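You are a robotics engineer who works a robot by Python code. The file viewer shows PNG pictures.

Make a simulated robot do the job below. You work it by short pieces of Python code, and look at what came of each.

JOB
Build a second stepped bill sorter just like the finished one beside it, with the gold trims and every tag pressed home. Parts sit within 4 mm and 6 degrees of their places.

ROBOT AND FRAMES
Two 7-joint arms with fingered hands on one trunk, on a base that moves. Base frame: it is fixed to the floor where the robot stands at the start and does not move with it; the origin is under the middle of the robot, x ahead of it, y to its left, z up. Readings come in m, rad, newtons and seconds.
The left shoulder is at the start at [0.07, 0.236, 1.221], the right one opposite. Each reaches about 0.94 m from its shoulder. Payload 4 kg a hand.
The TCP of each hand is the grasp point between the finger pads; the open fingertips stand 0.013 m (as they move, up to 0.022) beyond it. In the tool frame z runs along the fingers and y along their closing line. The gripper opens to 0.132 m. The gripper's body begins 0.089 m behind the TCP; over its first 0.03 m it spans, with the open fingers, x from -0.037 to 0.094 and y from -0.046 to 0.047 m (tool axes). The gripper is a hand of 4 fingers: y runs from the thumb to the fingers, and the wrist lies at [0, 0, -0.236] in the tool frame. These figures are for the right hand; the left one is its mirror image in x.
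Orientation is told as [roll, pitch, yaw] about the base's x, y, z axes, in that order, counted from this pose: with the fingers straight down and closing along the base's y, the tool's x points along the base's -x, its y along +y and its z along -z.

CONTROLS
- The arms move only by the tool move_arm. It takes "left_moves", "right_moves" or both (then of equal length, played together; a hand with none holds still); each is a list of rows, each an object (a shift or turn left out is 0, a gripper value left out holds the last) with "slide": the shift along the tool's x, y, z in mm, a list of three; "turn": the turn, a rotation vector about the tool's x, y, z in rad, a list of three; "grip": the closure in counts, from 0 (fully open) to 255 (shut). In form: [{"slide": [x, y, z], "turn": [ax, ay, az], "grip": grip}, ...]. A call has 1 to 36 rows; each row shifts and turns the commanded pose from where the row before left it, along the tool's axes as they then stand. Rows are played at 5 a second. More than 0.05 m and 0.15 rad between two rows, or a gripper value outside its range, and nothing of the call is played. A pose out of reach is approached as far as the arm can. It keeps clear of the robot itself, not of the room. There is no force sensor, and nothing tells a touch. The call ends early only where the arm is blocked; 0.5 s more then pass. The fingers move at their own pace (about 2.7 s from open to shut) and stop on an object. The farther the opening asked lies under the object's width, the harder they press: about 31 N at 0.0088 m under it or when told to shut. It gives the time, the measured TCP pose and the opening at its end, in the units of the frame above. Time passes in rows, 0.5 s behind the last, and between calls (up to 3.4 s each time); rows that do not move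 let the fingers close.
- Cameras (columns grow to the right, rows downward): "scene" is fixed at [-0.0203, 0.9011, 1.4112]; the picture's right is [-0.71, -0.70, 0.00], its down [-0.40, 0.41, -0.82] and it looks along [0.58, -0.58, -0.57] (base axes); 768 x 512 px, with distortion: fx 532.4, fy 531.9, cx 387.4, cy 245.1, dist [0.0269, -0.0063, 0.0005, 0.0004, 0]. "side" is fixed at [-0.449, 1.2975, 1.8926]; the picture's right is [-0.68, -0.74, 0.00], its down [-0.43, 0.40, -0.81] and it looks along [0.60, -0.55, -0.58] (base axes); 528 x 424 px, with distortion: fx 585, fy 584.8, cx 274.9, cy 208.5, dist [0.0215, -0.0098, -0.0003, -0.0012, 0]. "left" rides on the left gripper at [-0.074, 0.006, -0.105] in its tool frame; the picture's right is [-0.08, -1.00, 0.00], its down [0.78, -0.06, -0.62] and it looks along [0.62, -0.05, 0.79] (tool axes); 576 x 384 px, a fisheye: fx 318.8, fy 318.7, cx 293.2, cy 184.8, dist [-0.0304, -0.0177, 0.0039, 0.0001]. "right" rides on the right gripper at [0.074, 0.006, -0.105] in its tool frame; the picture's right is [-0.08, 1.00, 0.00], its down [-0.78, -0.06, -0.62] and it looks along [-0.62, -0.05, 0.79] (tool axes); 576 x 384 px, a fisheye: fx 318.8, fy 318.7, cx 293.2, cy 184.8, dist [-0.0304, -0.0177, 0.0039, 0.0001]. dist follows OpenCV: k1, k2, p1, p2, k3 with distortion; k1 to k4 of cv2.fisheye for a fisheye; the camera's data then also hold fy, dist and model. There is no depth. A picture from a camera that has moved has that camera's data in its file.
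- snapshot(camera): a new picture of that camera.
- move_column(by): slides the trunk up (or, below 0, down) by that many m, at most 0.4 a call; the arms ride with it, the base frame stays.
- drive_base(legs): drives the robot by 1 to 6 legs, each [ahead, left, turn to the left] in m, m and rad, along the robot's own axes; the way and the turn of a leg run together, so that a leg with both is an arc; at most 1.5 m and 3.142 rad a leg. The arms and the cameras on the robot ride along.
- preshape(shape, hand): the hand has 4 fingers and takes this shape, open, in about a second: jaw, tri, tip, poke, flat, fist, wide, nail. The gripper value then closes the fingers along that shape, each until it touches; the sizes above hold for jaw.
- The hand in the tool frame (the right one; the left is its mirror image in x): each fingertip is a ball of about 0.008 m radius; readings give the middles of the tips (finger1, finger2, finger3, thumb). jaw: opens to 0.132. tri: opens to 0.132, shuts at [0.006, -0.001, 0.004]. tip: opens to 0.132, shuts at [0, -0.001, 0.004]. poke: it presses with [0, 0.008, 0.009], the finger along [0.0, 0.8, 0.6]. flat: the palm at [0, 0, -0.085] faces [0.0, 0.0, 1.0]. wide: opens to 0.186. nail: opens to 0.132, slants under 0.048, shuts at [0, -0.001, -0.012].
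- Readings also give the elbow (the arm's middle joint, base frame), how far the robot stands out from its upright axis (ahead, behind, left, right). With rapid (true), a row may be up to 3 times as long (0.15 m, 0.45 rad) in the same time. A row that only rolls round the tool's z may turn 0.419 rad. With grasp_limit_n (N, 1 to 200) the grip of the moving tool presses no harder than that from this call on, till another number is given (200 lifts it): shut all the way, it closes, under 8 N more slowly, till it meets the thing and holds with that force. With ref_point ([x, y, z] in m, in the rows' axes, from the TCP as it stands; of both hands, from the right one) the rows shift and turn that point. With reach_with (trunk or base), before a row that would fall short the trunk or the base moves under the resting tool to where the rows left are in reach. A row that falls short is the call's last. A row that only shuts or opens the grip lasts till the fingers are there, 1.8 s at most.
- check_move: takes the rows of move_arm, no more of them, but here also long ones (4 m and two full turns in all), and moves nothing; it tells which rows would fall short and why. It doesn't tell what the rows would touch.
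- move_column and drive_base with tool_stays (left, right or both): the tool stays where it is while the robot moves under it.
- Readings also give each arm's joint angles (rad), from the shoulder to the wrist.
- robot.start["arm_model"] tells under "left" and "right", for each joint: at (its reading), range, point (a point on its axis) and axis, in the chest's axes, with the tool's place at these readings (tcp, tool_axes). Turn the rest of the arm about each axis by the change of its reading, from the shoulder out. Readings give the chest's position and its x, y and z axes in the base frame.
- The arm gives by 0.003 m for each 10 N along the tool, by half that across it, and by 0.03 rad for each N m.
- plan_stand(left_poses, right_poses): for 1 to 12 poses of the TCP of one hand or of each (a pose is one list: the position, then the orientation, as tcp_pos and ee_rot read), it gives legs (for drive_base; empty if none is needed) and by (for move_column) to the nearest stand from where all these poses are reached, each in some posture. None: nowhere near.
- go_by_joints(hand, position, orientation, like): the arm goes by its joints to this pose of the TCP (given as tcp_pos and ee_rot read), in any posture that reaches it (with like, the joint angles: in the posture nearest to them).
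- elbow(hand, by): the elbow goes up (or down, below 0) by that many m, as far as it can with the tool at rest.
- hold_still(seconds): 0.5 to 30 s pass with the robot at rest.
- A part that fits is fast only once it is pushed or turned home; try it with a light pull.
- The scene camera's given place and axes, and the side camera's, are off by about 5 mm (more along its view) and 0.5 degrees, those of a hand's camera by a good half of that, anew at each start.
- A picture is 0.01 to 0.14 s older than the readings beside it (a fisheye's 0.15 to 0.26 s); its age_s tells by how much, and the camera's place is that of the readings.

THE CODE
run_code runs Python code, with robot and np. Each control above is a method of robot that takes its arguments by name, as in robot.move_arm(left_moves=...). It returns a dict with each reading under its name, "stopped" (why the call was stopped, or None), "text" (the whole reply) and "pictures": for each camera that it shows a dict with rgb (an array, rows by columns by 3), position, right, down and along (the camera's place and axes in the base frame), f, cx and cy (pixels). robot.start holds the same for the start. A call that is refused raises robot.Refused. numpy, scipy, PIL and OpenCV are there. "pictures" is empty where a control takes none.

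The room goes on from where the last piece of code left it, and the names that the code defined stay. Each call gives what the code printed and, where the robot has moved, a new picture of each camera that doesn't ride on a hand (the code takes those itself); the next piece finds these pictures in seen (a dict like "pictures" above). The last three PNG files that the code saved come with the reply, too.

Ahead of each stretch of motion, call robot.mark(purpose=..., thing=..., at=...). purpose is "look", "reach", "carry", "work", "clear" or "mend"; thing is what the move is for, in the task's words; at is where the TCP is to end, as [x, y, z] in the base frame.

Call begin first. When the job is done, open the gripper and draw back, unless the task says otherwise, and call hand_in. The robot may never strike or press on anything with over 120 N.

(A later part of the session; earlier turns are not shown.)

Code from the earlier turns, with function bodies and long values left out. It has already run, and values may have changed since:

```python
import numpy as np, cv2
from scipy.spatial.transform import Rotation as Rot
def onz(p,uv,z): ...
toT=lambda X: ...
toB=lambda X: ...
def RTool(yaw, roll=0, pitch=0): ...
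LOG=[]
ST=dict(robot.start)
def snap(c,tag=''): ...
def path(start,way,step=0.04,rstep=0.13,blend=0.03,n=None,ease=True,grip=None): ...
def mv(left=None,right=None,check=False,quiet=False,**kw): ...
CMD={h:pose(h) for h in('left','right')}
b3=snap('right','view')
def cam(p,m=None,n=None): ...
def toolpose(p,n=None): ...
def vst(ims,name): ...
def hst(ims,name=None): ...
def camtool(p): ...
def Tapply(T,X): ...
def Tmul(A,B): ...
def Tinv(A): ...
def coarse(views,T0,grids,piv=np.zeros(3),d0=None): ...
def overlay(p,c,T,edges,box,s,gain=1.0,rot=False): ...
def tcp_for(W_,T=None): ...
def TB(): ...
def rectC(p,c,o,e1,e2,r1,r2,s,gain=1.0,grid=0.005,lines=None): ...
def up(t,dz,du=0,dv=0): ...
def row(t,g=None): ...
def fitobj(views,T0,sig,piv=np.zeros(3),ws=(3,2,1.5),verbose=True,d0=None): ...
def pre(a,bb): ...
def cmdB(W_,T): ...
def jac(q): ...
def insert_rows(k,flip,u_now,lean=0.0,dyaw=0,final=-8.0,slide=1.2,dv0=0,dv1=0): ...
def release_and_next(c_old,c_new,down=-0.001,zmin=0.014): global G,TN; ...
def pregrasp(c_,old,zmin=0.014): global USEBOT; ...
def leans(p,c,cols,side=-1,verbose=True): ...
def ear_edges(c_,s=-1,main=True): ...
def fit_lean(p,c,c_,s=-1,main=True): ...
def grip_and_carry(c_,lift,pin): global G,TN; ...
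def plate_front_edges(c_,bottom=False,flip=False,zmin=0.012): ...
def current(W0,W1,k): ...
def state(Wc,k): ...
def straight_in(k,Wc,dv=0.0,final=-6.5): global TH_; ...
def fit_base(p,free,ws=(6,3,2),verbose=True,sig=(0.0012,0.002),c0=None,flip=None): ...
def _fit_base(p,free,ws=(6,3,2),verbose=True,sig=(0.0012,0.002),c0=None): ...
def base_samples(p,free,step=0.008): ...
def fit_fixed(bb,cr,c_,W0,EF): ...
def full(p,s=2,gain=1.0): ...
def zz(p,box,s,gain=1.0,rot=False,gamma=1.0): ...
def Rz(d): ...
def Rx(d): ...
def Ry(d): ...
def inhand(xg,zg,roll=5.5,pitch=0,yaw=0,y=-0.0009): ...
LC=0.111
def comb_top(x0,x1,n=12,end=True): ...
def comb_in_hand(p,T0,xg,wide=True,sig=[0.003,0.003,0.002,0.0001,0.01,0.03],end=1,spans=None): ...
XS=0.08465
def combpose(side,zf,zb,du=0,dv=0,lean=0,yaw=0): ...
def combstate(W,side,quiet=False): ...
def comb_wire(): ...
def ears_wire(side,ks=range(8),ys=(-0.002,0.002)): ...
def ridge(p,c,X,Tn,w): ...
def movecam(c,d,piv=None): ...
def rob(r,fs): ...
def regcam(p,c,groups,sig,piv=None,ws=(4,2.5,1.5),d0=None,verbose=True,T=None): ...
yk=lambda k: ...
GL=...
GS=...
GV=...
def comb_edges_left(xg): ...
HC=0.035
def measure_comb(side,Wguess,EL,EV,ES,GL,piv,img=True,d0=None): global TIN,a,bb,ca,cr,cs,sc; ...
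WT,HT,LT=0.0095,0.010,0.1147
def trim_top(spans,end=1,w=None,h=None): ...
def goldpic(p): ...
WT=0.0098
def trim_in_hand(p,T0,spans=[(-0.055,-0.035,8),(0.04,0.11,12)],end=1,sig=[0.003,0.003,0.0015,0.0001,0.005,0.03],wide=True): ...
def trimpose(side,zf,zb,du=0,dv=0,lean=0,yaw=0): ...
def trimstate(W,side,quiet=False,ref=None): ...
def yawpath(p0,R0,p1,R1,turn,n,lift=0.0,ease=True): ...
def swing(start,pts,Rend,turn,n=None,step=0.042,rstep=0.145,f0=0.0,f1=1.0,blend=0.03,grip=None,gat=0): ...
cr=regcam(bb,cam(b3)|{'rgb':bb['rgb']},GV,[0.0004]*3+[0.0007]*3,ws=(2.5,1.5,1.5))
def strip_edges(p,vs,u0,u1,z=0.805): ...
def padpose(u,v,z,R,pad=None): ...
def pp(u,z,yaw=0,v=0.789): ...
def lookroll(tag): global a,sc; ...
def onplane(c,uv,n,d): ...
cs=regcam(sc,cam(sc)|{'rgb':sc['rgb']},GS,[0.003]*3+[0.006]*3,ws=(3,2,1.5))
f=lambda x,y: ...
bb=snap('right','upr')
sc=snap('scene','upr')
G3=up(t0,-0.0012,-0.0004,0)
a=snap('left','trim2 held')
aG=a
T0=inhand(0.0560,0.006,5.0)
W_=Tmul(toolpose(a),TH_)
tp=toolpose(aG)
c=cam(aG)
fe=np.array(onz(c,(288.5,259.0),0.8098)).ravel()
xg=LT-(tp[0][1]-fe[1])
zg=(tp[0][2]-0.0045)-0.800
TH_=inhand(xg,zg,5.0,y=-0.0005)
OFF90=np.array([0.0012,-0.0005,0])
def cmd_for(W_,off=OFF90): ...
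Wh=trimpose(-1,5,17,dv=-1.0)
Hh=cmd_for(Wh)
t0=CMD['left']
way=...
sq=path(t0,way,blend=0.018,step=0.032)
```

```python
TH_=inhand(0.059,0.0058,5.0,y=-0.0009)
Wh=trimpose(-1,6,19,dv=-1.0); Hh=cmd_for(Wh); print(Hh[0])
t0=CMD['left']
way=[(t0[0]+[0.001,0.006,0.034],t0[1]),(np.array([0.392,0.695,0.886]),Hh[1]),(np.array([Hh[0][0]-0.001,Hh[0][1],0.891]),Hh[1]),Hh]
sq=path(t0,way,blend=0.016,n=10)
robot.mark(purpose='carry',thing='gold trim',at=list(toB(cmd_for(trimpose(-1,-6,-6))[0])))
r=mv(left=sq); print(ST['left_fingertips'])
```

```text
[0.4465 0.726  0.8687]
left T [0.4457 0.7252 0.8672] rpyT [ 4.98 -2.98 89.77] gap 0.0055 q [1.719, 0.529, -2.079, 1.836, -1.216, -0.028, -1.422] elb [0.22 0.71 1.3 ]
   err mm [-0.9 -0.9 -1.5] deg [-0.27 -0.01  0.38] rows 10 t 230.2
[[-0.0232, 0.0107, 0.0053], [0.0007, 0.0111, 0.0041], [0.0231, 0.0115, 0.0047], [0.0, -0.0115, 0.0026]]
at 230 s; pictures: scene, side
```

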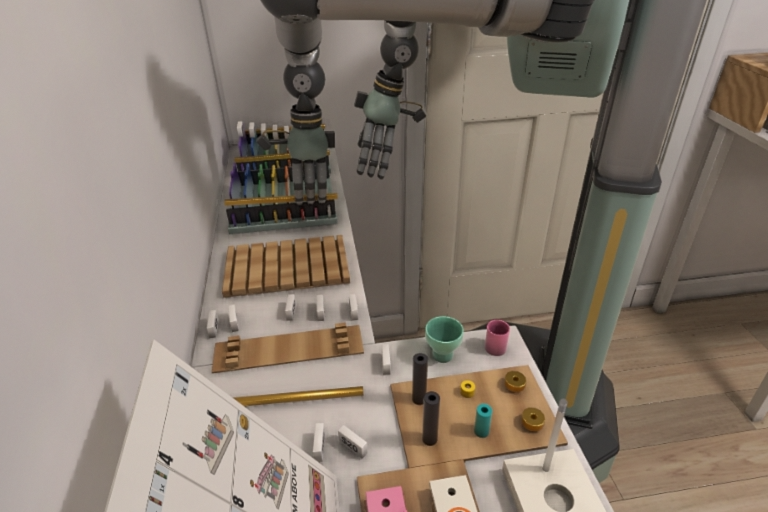

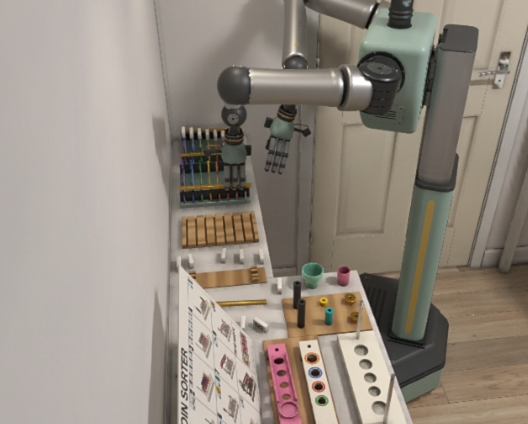

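```python
def three(tag,GLg=None,d0=None):
    global a,bb,sc,cr,cs
    a=snap('left',tag); bb=snap('right',tag); sc=snap('scene',tag)
    cr=regcam(bb,cam(b3)|{'rgb':bb['rgb']},GV,[0.0004]*3+[0.0007]*3,ws=(2.5,1.5,1.5),verbose=False)
    cs=regcam(sc,cam(sc),GS,[0.003,0.003,0.003,0.0005,0.0005,0.002],ws=(2.5,1.5,1.5),verbose=False); print(' viewer',np.round(cr['d']*1000,2),'scene',np.round(cs['d']*1000,2))
three('trim hover')
zz(a,(0,0,576,384),2,gain=1.2).save('z1.png'); zz(bb,(340,120,500,300),6,rot=True,gain=1.4).save('z2.png'); zz(sc,(215,150,355,240),9,gain=1.5).save('z3.png')
```

```text
viewer [ 0.01 -0.25  0.42  0.12  0.34 -0.29] scene [ 0.83 -0.53  0.62 -0.03 -0.03 -0.1 ]
at 230 s; pictures: z1.png, z2.png, z3.png
```

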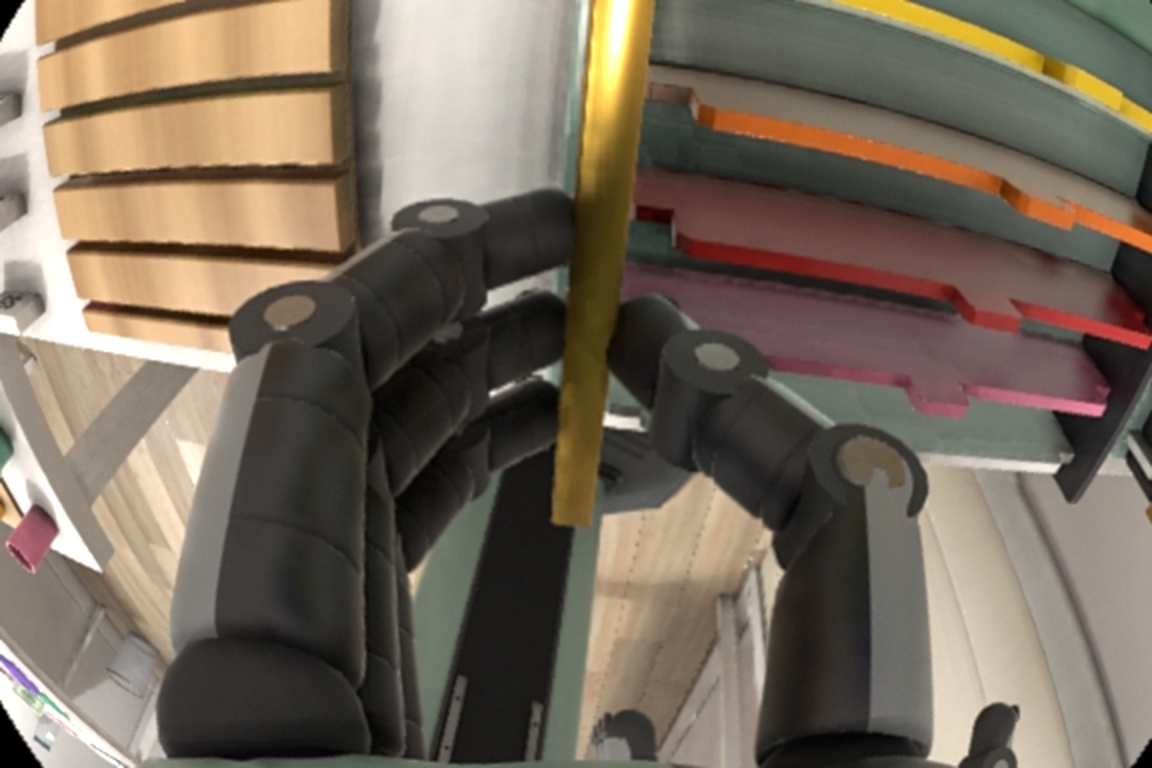

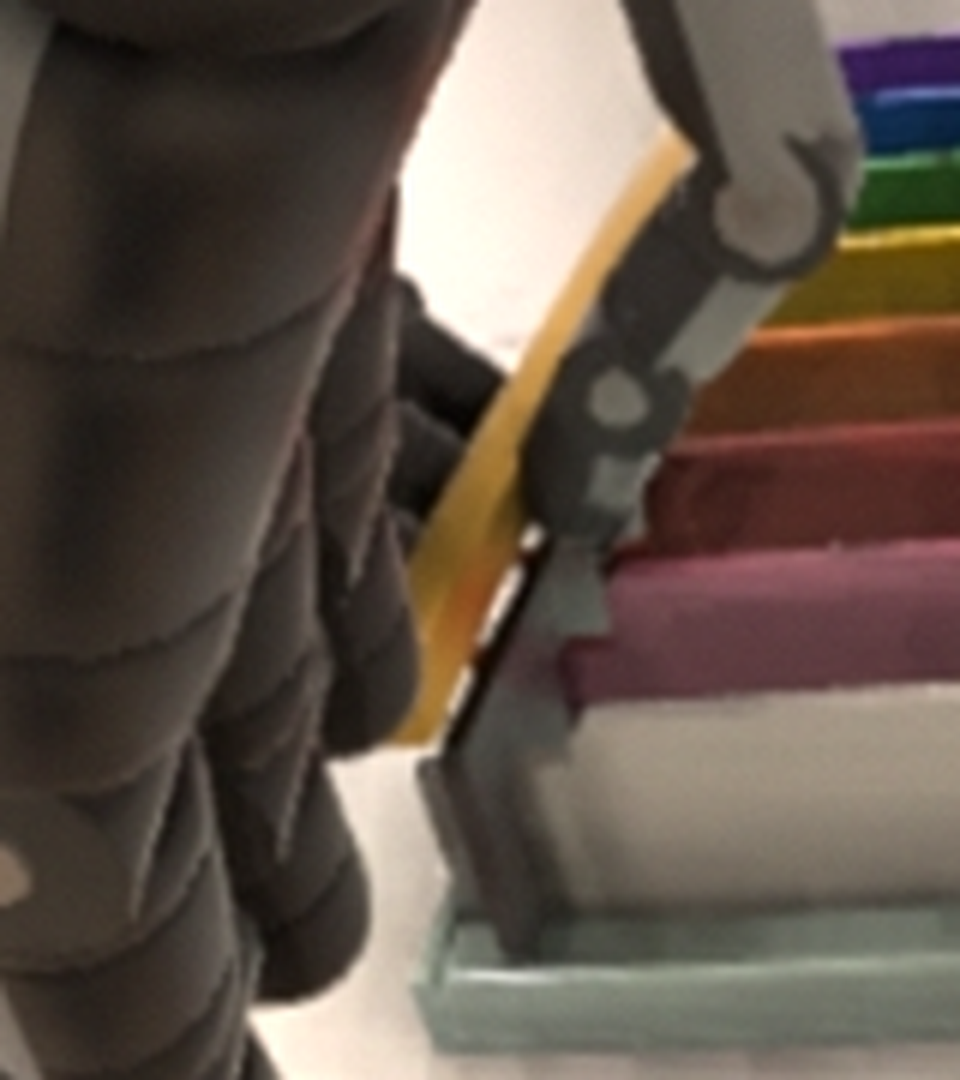

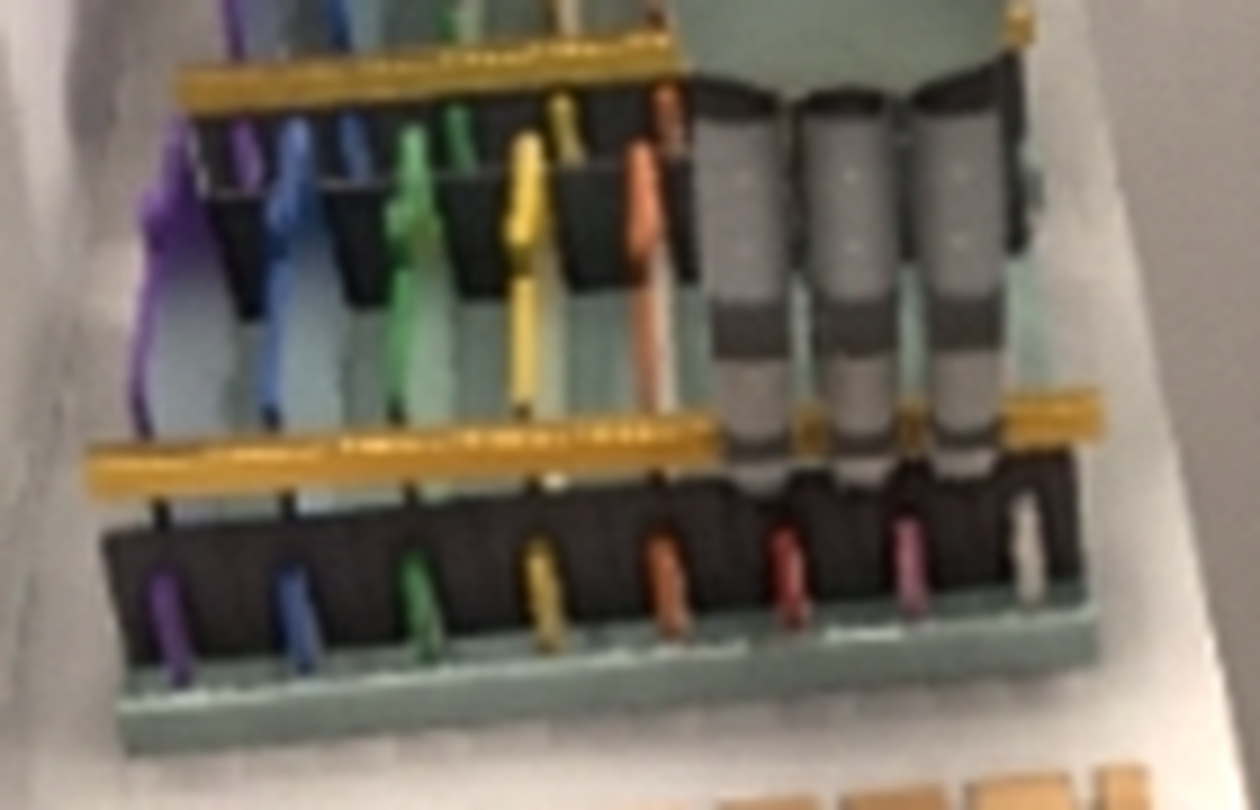

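```python
Wi=Tmul(toolpose(a),TH_); Wi=(Wi[0]+OFF90,Wi[1]); trimstate(Wi,-1)
def boxwire(L,w,z0,z1):
    E=[]
    for s in(-1,1):
        for z in(z0,z1): E.append(((-L,s*w/2,z),(L,s*w/2,z),1))
        for e in(-1,1): E.append(((e*L,s*w/2,z0),(e*L,s*w/2,z1),1))
    for e in(-1,1):
        for z in(z0,z1): E.append(((e*L,-w/2,z),(e*L,w/2,z),1))
    return E
TWIRE=boxwire(LT,0.0095,0,0.0098); CWIRE=boxwire(LC,0.004,0,HC); CL=combpose(-1,0,0)
hst([overlay(bb,cr,[Wi,CL],[TWIRE,CWIRE],(375,135,445,290),7,1.4,rot=True),overlay(a,cam(a),[Wi,CL],[TWIRE,CWIRE],(250,0,350,271),4,1.3)]).save('z1.png')
overlay(sc,cs,[Wi,CL],[TWIRE,CWIRE],(218,185,345,230),11,1.5).save('z2.png')
print(Tapply(Wi,np.array([[LT,0.00475,0],[LT,-0.00475,0]])))
```

```text
 trim: {'uf': -0.9, 'vf': -1.59, 'zf': 4.69, 'ub': -2.23, 'vb': -1.91, 'zb': 16.65, 'lean': 0.07, 'yaw': 0.33}
[[0.4515 0.6697 0.8539]
 [0.442  0.6698 0.8539]]
at 230 s; pictures: z1.png, z2.png
```

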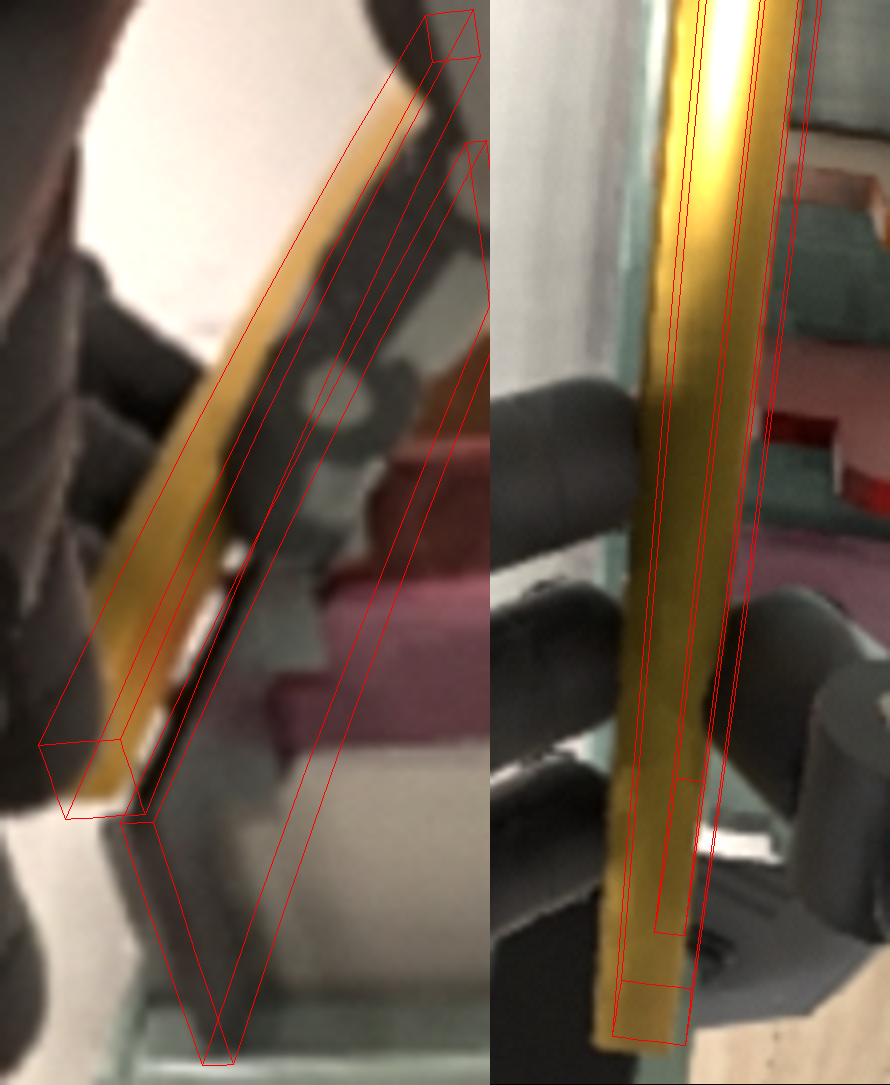

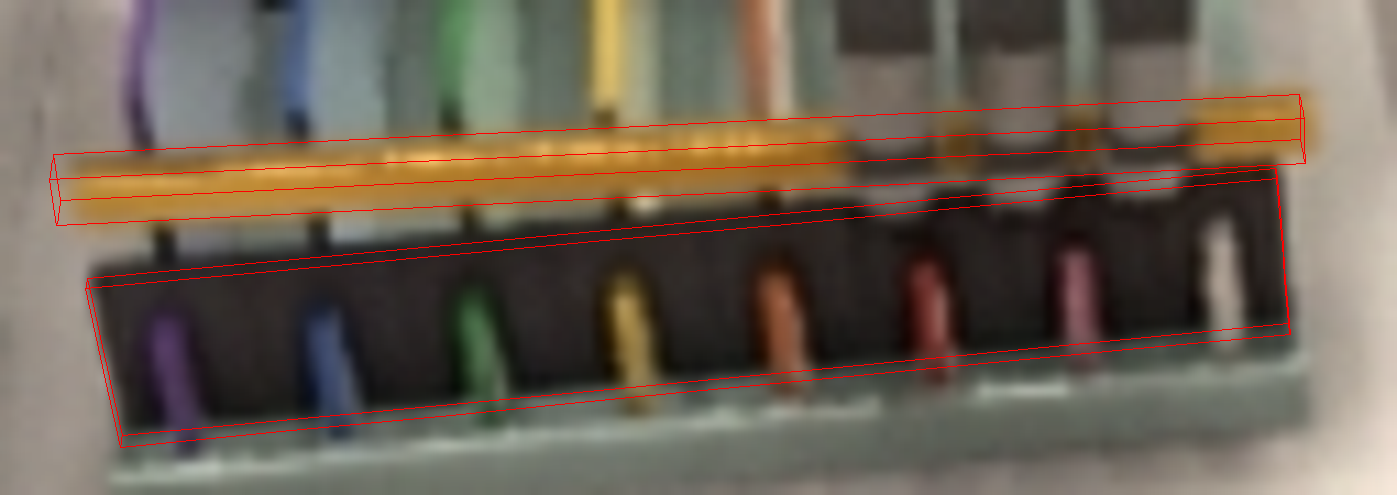

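```python
b0=[p_ for p_ in LOG if p_['tag']=='lean' and p_['cam']=='right'][0]; s0=[p_ for p_ in LOG if p_['tag']=='lean' and p_['cam']=='scene'][0]; l0=LOG[119]
cr0=regcam(b0,cam(b3)|{'rgb':b0['rgb']},GV,[0.0004]*3+[0.0007]*3,ws=(2.5,1.5,1.5),verbose=False)
cs0=regcam(s0,cam(s0),GS,[0.003,0.003,0.003,0.0005,0.0005,0.002],ws=(2.5,1.5,1.5),verbose=False)
cl0=regcam(l0,cam(l0),GL,[0.002,0.002,0.0012,0.004,0.004,0.005],piv=toolpose(l0)[0]+[0,0,0.1],d0=np.array([1.3,-0.5,1,0,0,0])/1000)
# left comb frame: +x = front, +y = +u (inner)
print(CL[1])
hst([overlay(b0,cr0,CL,CWIRE,(365,145,445,290),7,1.5,rot=True),overlay(l0,cl0,CL,CWIRE,(265,0,330,120),8,1.6),overlay(l0,cl0,CL,CWIRE,(265,220,305,300),8,1.6)]).save('z1.png')
overlay(s0,cs0,CL,CWIRE,(218,185,345,230),11,1.5).save('z2.png')
```

```text
cam 119 d [ 1.83  0.18 -0.07  0.08 -1.09 -0.44]
     ridge [None, -0.1, None, None] n 4
     edge [None, None, -0.0, None, None] n 8
[[-0.0106  0.9999  0.    ]
 [-0.9999 -0.0106  0.    ]
 [ 0.      0.      1.    ]]
at 230 s; pictures: z1.png, z2.png
```

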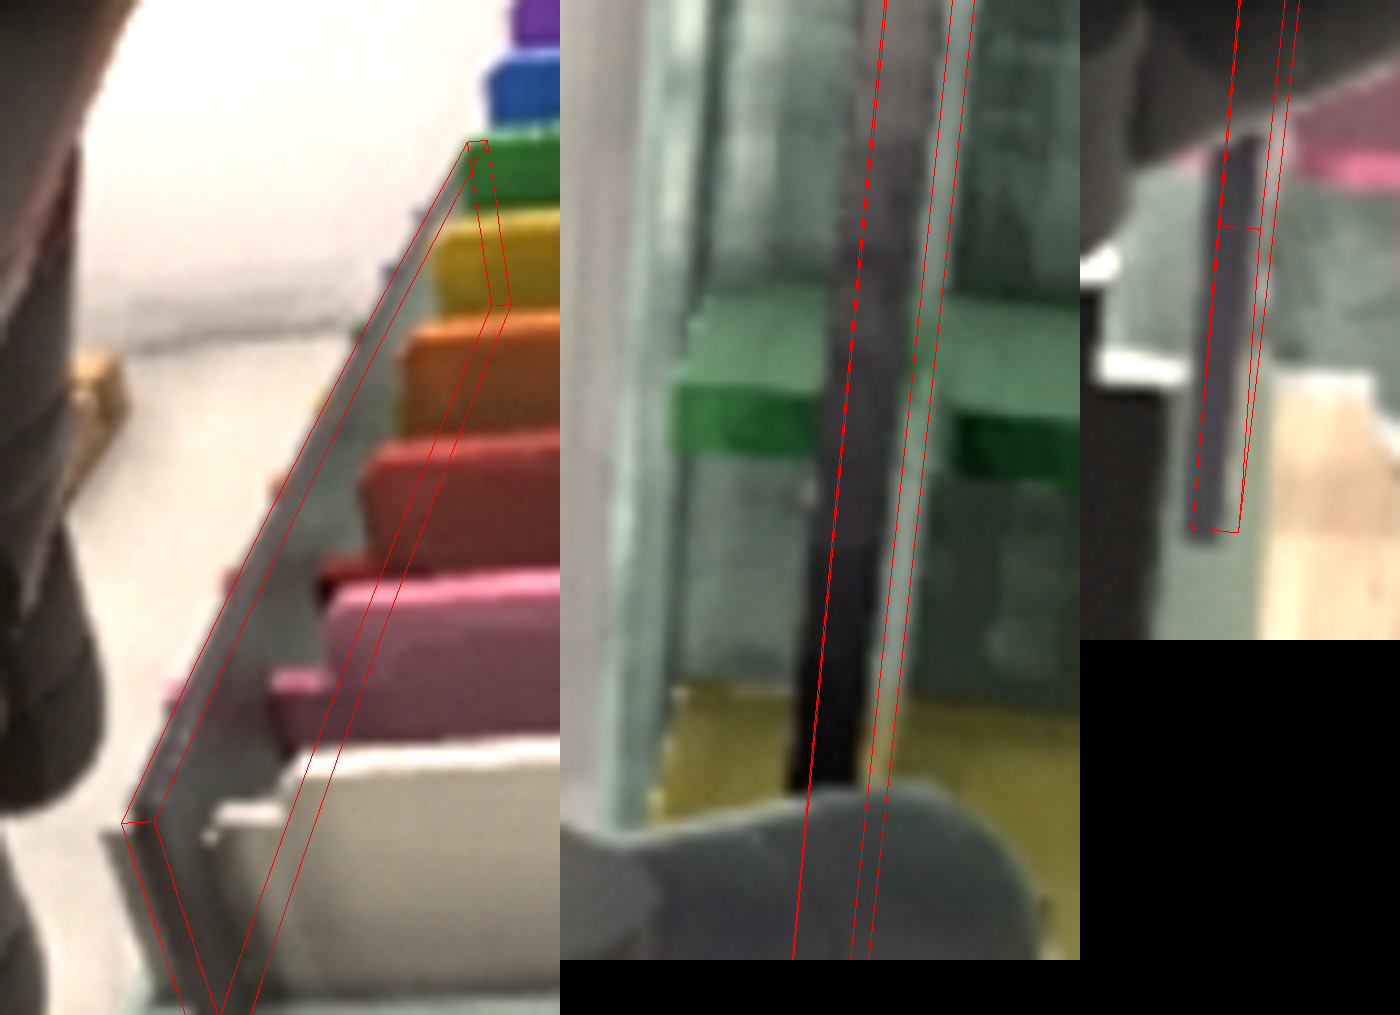

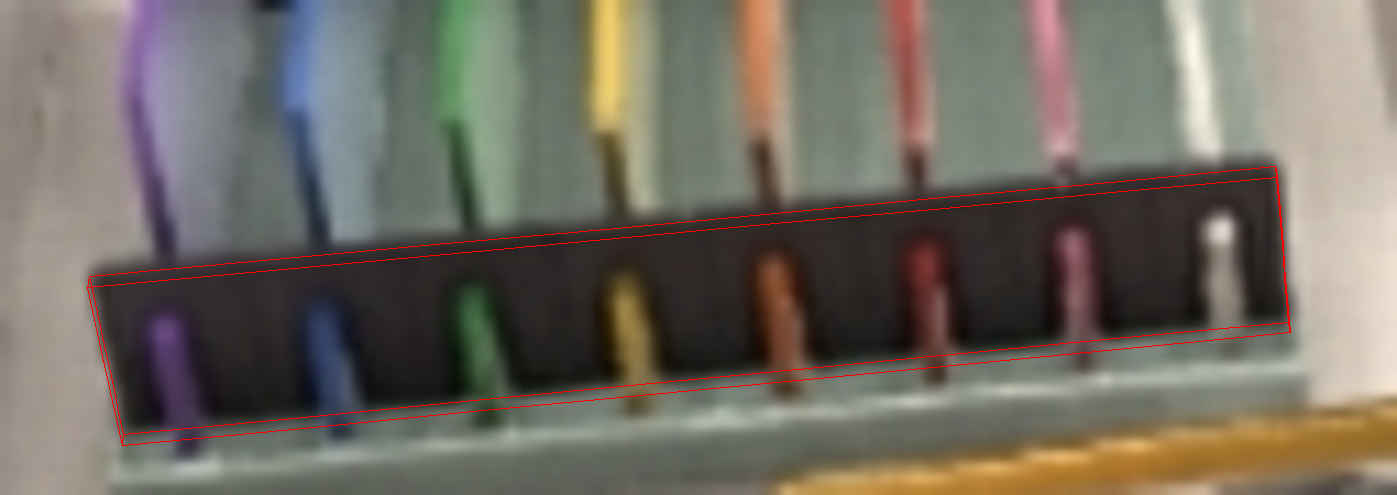

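```python
for p_ in LOG[100:145]:
    s_=p_.get('st',{})
    print(p_['id'],p_['cam'],p_['tag'],np.round(toT(np.array(s_['left_tcp_pos'])),3) if 'left_tcp_pos' in s_ else None)
print(GV); print(GS)
for p_ in LOG[:12]: print(p_['id'],p_['cam'],p_['tag'])
hst([zz(LOG[8],(0,0,576,384),1.5,gain=1.2),zz(LOG[9],(0,0,576,384),1.5,gain=1.2)]).save('z1.png')
```

```text
100 left comb A hover [0.449 0.76  0.883]
101 right comb A hover [0.449 0.76  0.883]
102 scene comb A hover [0.449 0.76  0.883]
103 left comb [0.446 0.759 0.876]
104 right comb [0.446 0.759 0.876]
105 scene comb [0.446 0.759 0.876]
106 left comb [0.446 0.757 0.856]
107 right comb [0.446 0.757 0.856]
108 scene comb [0.446 0.757 0.856]
109 left comb [0.446 0.762 0.849]
110 right comb [0.446 0.762 0.849]
111 scene comb [0.446 0.762 0.849]
112 left over trim 2 [-0.014  0.775  0.861]
113 right comb A seated [-0.014  0.775  0.861]
114 scene comb A seated [-0.014  0.775  0.861]
115 left trim 2 pregrasp [-0.012  0.775  0.814]
116 scene trim 2 pregrasp [-0.012  0.775  0.814]
117 left trim 2 pregrasp b [-0.012  0.776  0.813]
118 left trim 2 lifted [-0.015  0.776  0.833]
119 left trim hover [0.447 0.788 0.869]
120 right trim hover [0.447 0.788 0.869]
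121 scene trim hover [0.447 0.788 0.869]
122 side trim dropped [0.447 0.788 0.869]
123 left over comb B [0.065 0.757 0.891]
124 scene over comb B [0.065 0.757 0.891]
125 left comb B pregrasp [0.065 0.757 0.836]
126 left comb B hover [0.62  0.756 0.879]
127 right comb B hover [0.62  0.756 0.879]
128 scene comb B hover [0.62  0.756 0.879]
129 left comb [0.615 0.756 0.876]
130 right comb [0.615 0.756 0.876]
131 scene comb [0.615 0.756 0.876]
132 left comb [0.614 0.756 0.875]
133 right comb [0.614 0.756 0.875]
134 scene comb [0.614 0.756 0.875]
135 left comb [0.615 0.758 0.85 ]
136 right comb [0.615 0.758 0.85 ]
137 scene comb [0.615 0.758 0.85 ]
138 right nail shape [0.52  0.765 0.929]
139 left nail shape [0.52  0.765 0.929]
140 scene trims [0.52  0.765 0.929]
141 left pads hover [0.128 0.788 0.846]
142 scene pads hover [0.128 0.788 0.846]
143 left pads over trim 2 [0.143 0.784 0.829]
144 scene pads over trim 2 [0.143 0.784 0.829]
[([((-0.095, -0.1125, -0.0142), (0.095, -0.1125, -0.0142), 20), ((-0.09, np.float64(-0.10085513418743529), 0), (0.09, np.float64(-0.10085513418743529), 0), 20), ((-0.1012, -0.1125, -0.0122), (-0.1012, -0.1125, -0.002), 4), ((0.1012, -0.1125, -0.0122), (0.1012, -0.1125, -0.002), 4), ((-0.1012, -0.1105, 0), (-0.1012, -0.1, 0), 4), ((0.1012, -0.1105, 0), (0.1012, -0.1, 0), 4)], 'edge', 0.4)]
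[([((-0.1012, -0.105, -0.0142), (-0.1012, 0.105, -0.0142), 20), ((-0.1012, 0.1125, -0.0122), (-0.1012, 0.1125, -0.002), 4), ((-0.1012, -0.1125, -0.0122), (-0.1012, -0.1125, -0.002), 4), ((-0.0982, 0.1125, 0), (-0.06, 0.1125, 0), 8), ((-0.0982, -0.1125, 0), (-0.06, -0.1125, 0), 8), ((-0.1012, -0.105, 0), (-0.1012, 0.105, 0), 20)], 'edge', 0.4)]
0 scene start
1 side start
2 left start
3 right start
4 left stand
5 right stand
6 scene stand
7 side stand
8 right mid
9 right mid2
10 left overrack
11 right view
at 230 s; pictures: z1.png
```

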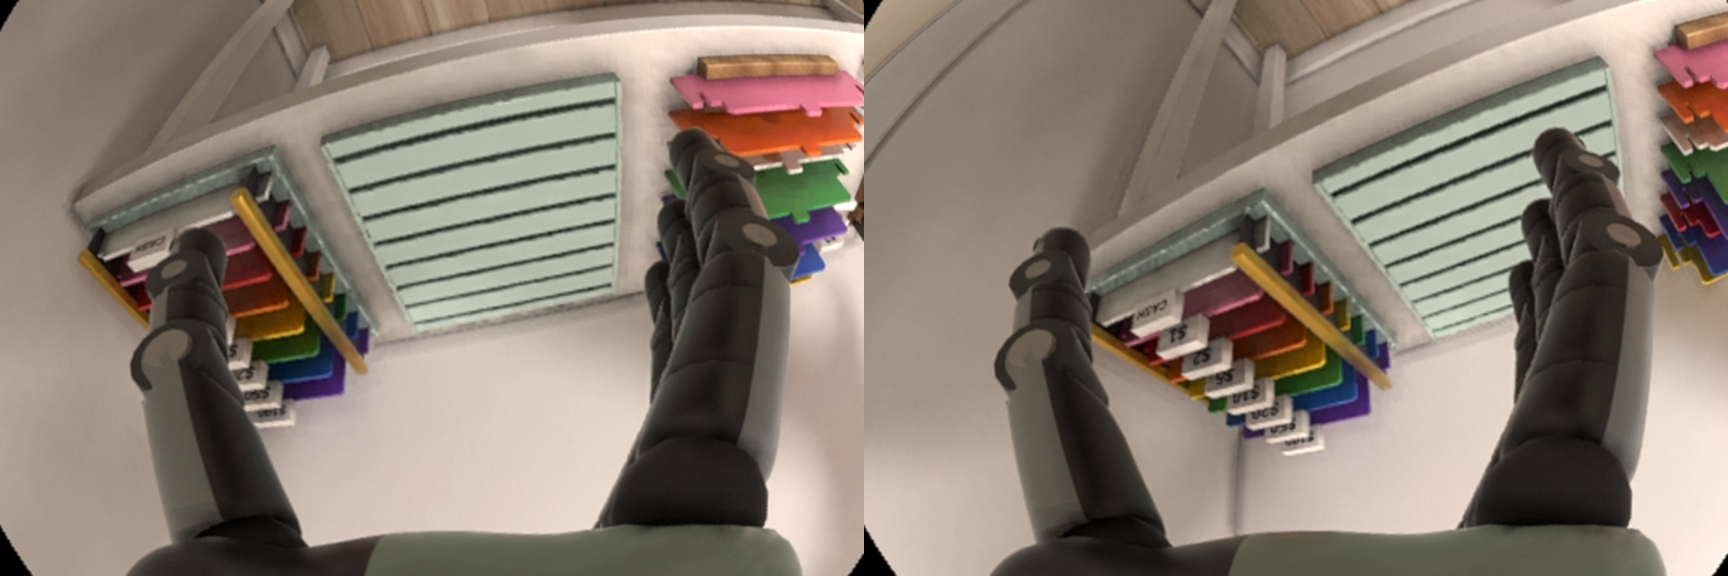

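```python
s6=LOG[6]; cs6=regcam(s6,cam(s6),GS,[0.003,0.003,0.003,0.0005,0.0005,0.002],ws=(2.5,1.5,1.5),verbose=True)
cb3=cam(b3)
TM0=(TB()[0]+[0.2355,0,0],np.eye(3))
EMs=[((-0.1012,-0.105,-0.0142),(-0.1012,0.105,-0.0142),20),((-0.1012,0.1125,-0.0122),(-0.1012,0.1125,-0.002),4),((-0.1012,-0.1125,-0.0122),(-0.1012,-0.1125,-0.002),4),((-0.1012,-0.105,0),(-0.1012,0.105,0),20)]
EMv=[((-0.095,-0.1125,-0.0142),(0.09,-0.1125,-0.0142),20),((-0.1012,-0.1125,-0.0122),(-0.1012,-0.1125,-0.002),4),((-0.1012,-0.1,-0.0142),(-0.1012,0.09,-0.0142),16)]
V=[(s6,cs6,EMs,0.4),(b3,cb3,EMv,0.4)]
d=coarse(V,TM0,{0:np.arange(-8,8.1,1)/1000,1:np.arange(-6,6.1,1)/1000,5:np.radians(np.arange(-3,3.1,0.5))})
TM=fitobj(V,TM0,[0.01,0.01,0.0001,0.0001,0.0001,0.05],ws=(2,1.5,1.5),d0=d); print(TM[0],np.degrees(Rot.from_matrix(TM[1]).as_rotvec()))
BW=boxwire(0.1012,0.225,-0.0142,0)
def rel(T,W_): return Tmul(T,Tmul(Tinv(TB()),W_))
WMl=rel(TM,trimpose(-1,-5,-5)); WMr=rel(TM,trimpose(1,-5,-5))
overlay(s6,cs6,[TM,WMl,rel(TM,CL)],[BW,TWIRE,CWIRE],(222,140,342,190),11,1.5).save('z1.png')
overlay(b3,cb3,[TM,WMl,WMr,rel(TM,CL)],[BW,TWIRE,TWIRE,CWIRE],(0,125,225,300),6,1.4,rot=True).save('z2.png')
I1=rectC(s6,cs6,Tapply(TM,np.array([-XS-0.002,0,0])),-TM[1][:,1],(0,0,1),(-0.13,0.13),(-0.02,0.05),5000,gain=1.6,grid=0.005)
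I2=rectC(s0,cs0,Tapply(TB(),np.array([-XS-0.002,0,0])),-TB()[1][:,1],(0,0,1),(-0.13,0.13),(-0.02,0.05),5000,gain=1.6,grid=0.005)
vst([I1,I2],'z3.png')
```

```text
cam 6 d [ 1.01  0.11 -0.15 -0.01 -0.02  0.01]
     edge [0.1, 0.3, -0.3, -0.0, 0.1, -0.1] n 63
 pic 6 res [0.0, -0.9, 0.9, -0.3] rms 0.85
 pic 11 res [0.0, -0.6, 0.0] rms 0.41
[0.769  0.792  0.8142] [-0.0003  0.     -0.1707]
at 230 s; pictures: z1.png, z2.png, z3.png
```

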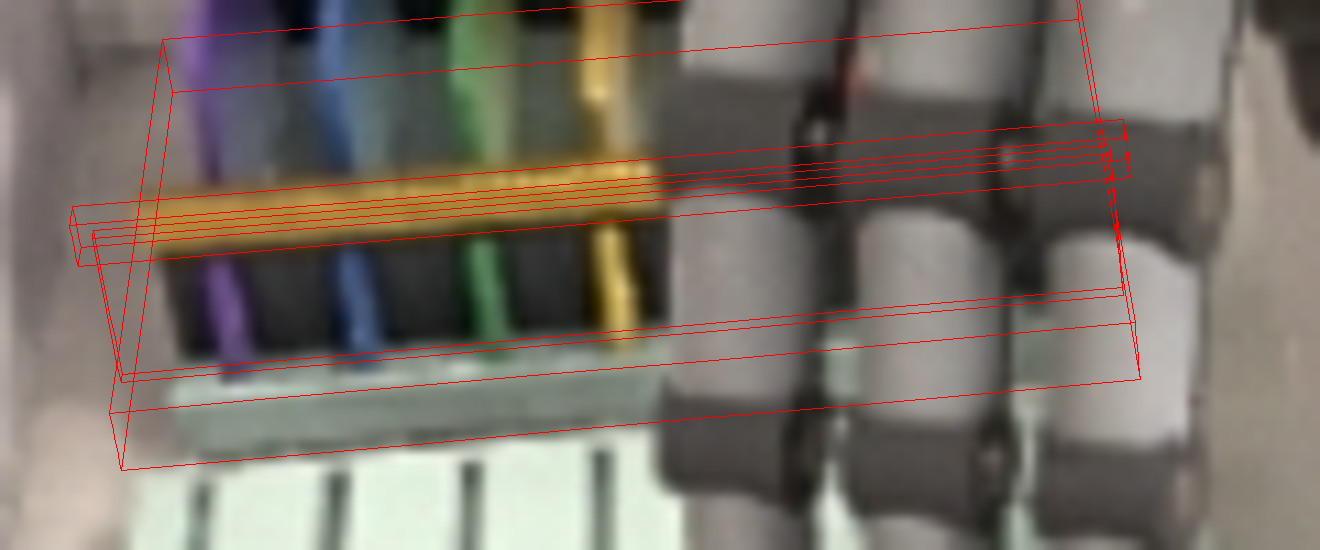

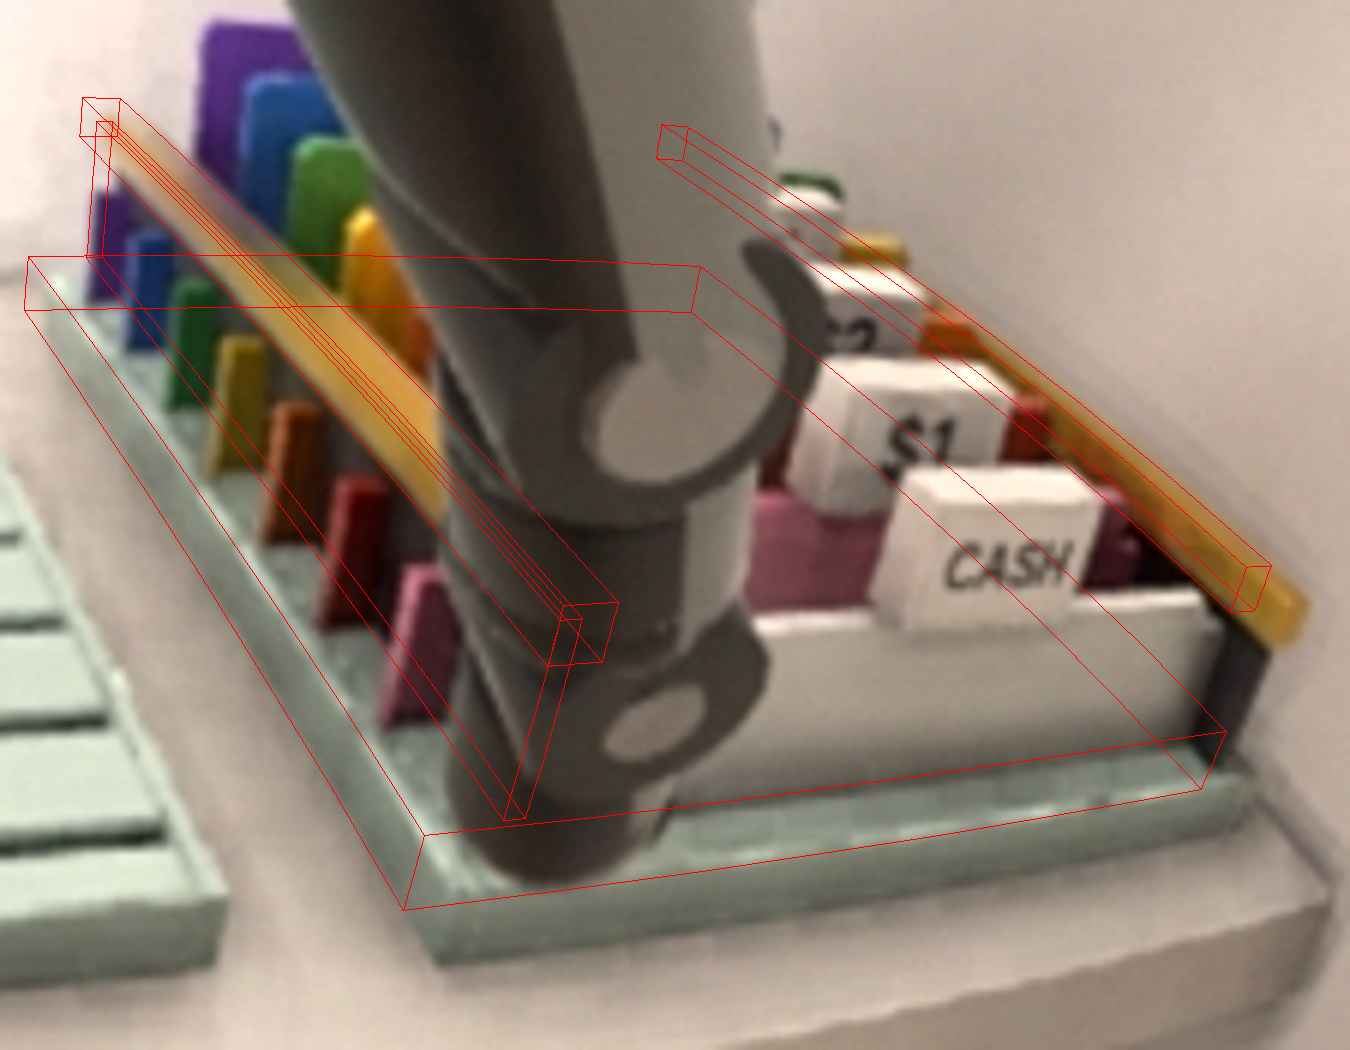

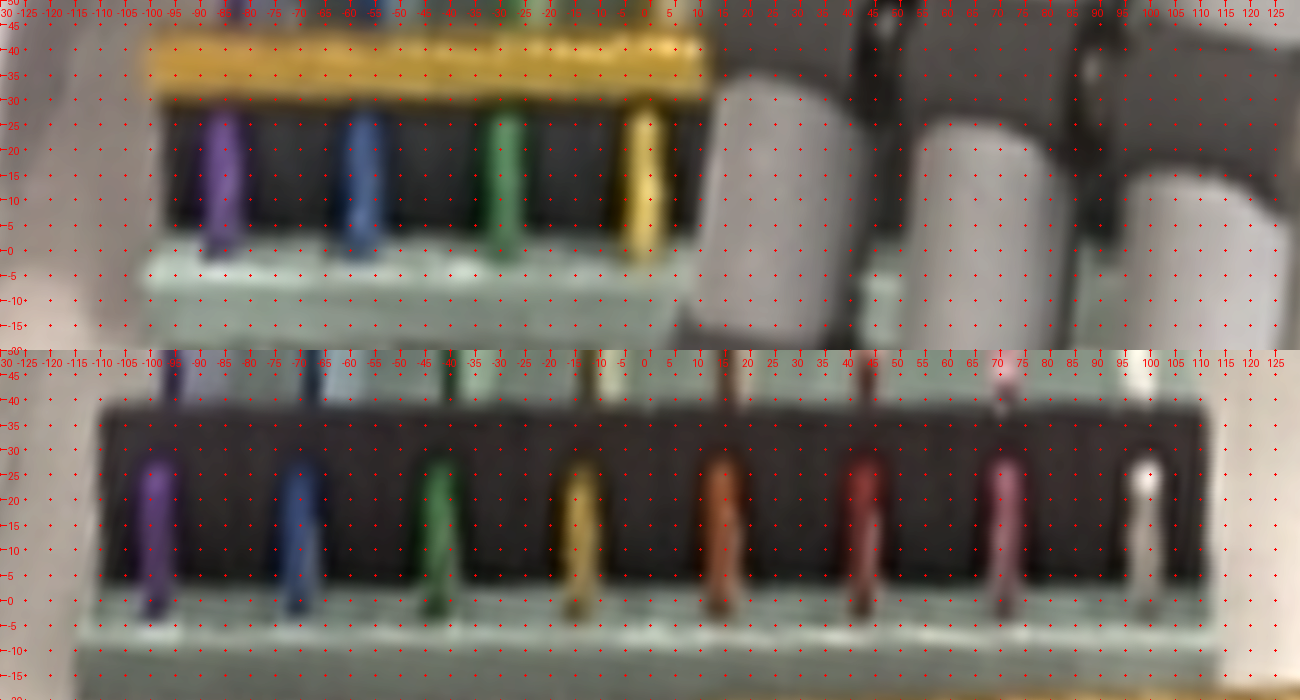

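```python
TM0=(np.array([0.769,0.779,0.8142]),np.eye(3))
s_m=LOG[0]
EMs2=[((-0.1012,0.0,-0.0142),(-0.1012,0.105,-0.0142),12),((-0.1012,0.1125,-0.0122),(-0.1012,0.1125,-0.002),4),((-0.1012,0.0,0),(-0.1012,0.105,0),12)]
V=[(s6,cs6,EMs2,0.4),(b3,cb3,EMv+[((0.1012,-0.1125,-0.0122),(0.1012,-0.1125,-0.002),4)],0.4)]
d=coarse(V,TM0,{0:np.arange(-6,6.1,1)/1000,1:np.arange(-4,4.1,1)/1000,5:np.radians(np.arange(-2,2.1,0.5))})
TM=fitobj(V,TM0,[0.01,0.01,0.0001,0.0001,0.0001,0.05],ws=(2,1.5,1.5),d0=d); print(TM[0],np.degrees(Rot.from_matrix(TM[1]).as_rotvec()))
WMl=rel(TM,trimpose(-1,-5,-5)); WMr=rel(TM,trimpose(1,-5,-5)); CL=combpose(-1,1.8,1.8)
overlay(s6,cs6,[TM,WMl,rel(TM,CL)],[BW,TWIRE,CWIRE],(222,140,342,190),11,1.5).save('z1.png')
overlay(b3,cb3,[TM,WMl,WMr,rel(TM,CL),rel(TM,combpose(1,1.8,1.8))],[BW,TWIRE,TWIRE,CWIRE,CWIRE],(0,125,225,300),6,1.4,rot=True).save('z2.png')
# comb fit
w=0.00175
ECv=[((-0.10,-w,HC),(0.10,-w,HC),24),((LC,-w,0.003),(LC,-w,0.012),4),((LC,-w,0.024),(LC,-w,0.033),4)]
ECs=[((-0.105,w,HC),(0.105,w,HC),30),((LC,w,0.004),(LC,w,HC-0.003),8),((-LC,-w,0.004),(-LC,-w,HC-0.003),8)]
CLf=fitobj([(b0,cr0,ECv,0.4),(s0,cs0,ECs,0.4)],CL,[0.002,0.002,0.002,0.03,0.003,0.01],np.array([0,0,HC]),ws=(1.5,1.5,1.5))
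for x in (LC,-LC): print(np.round(Tapply(Tinv(TB()),Tapply(CLf,np.array([x,0,HC])))*1000,2))
CWIRE=boxwire(LC,0.0035,0,HC)
hst([overlay(b0,cr0,CLf,CWIRE,(365,145,445,290),7,1.5,rot=True)]).save('z3.png')
```

```text
pic 6 res [0.5, -0.0, -0.2] rms 0.64
 pic 11 res [0.0, 0.2, -0.0, -1.2] rms 0.43
[0.769  0.7777 0.8142] [-0.0006 -0.0002 -0.4068]
 pic 170 res [-0.1, -0.0, -0.1] rms 0.31
 pic 171 res [-0.0, -0.1, 0.1] rms 0.13
[ -83.84 -111.66   36.97]
[-84.57 110.33  36.84]
at 230 s; pictures: z1.png, z2.png, z3.png
```

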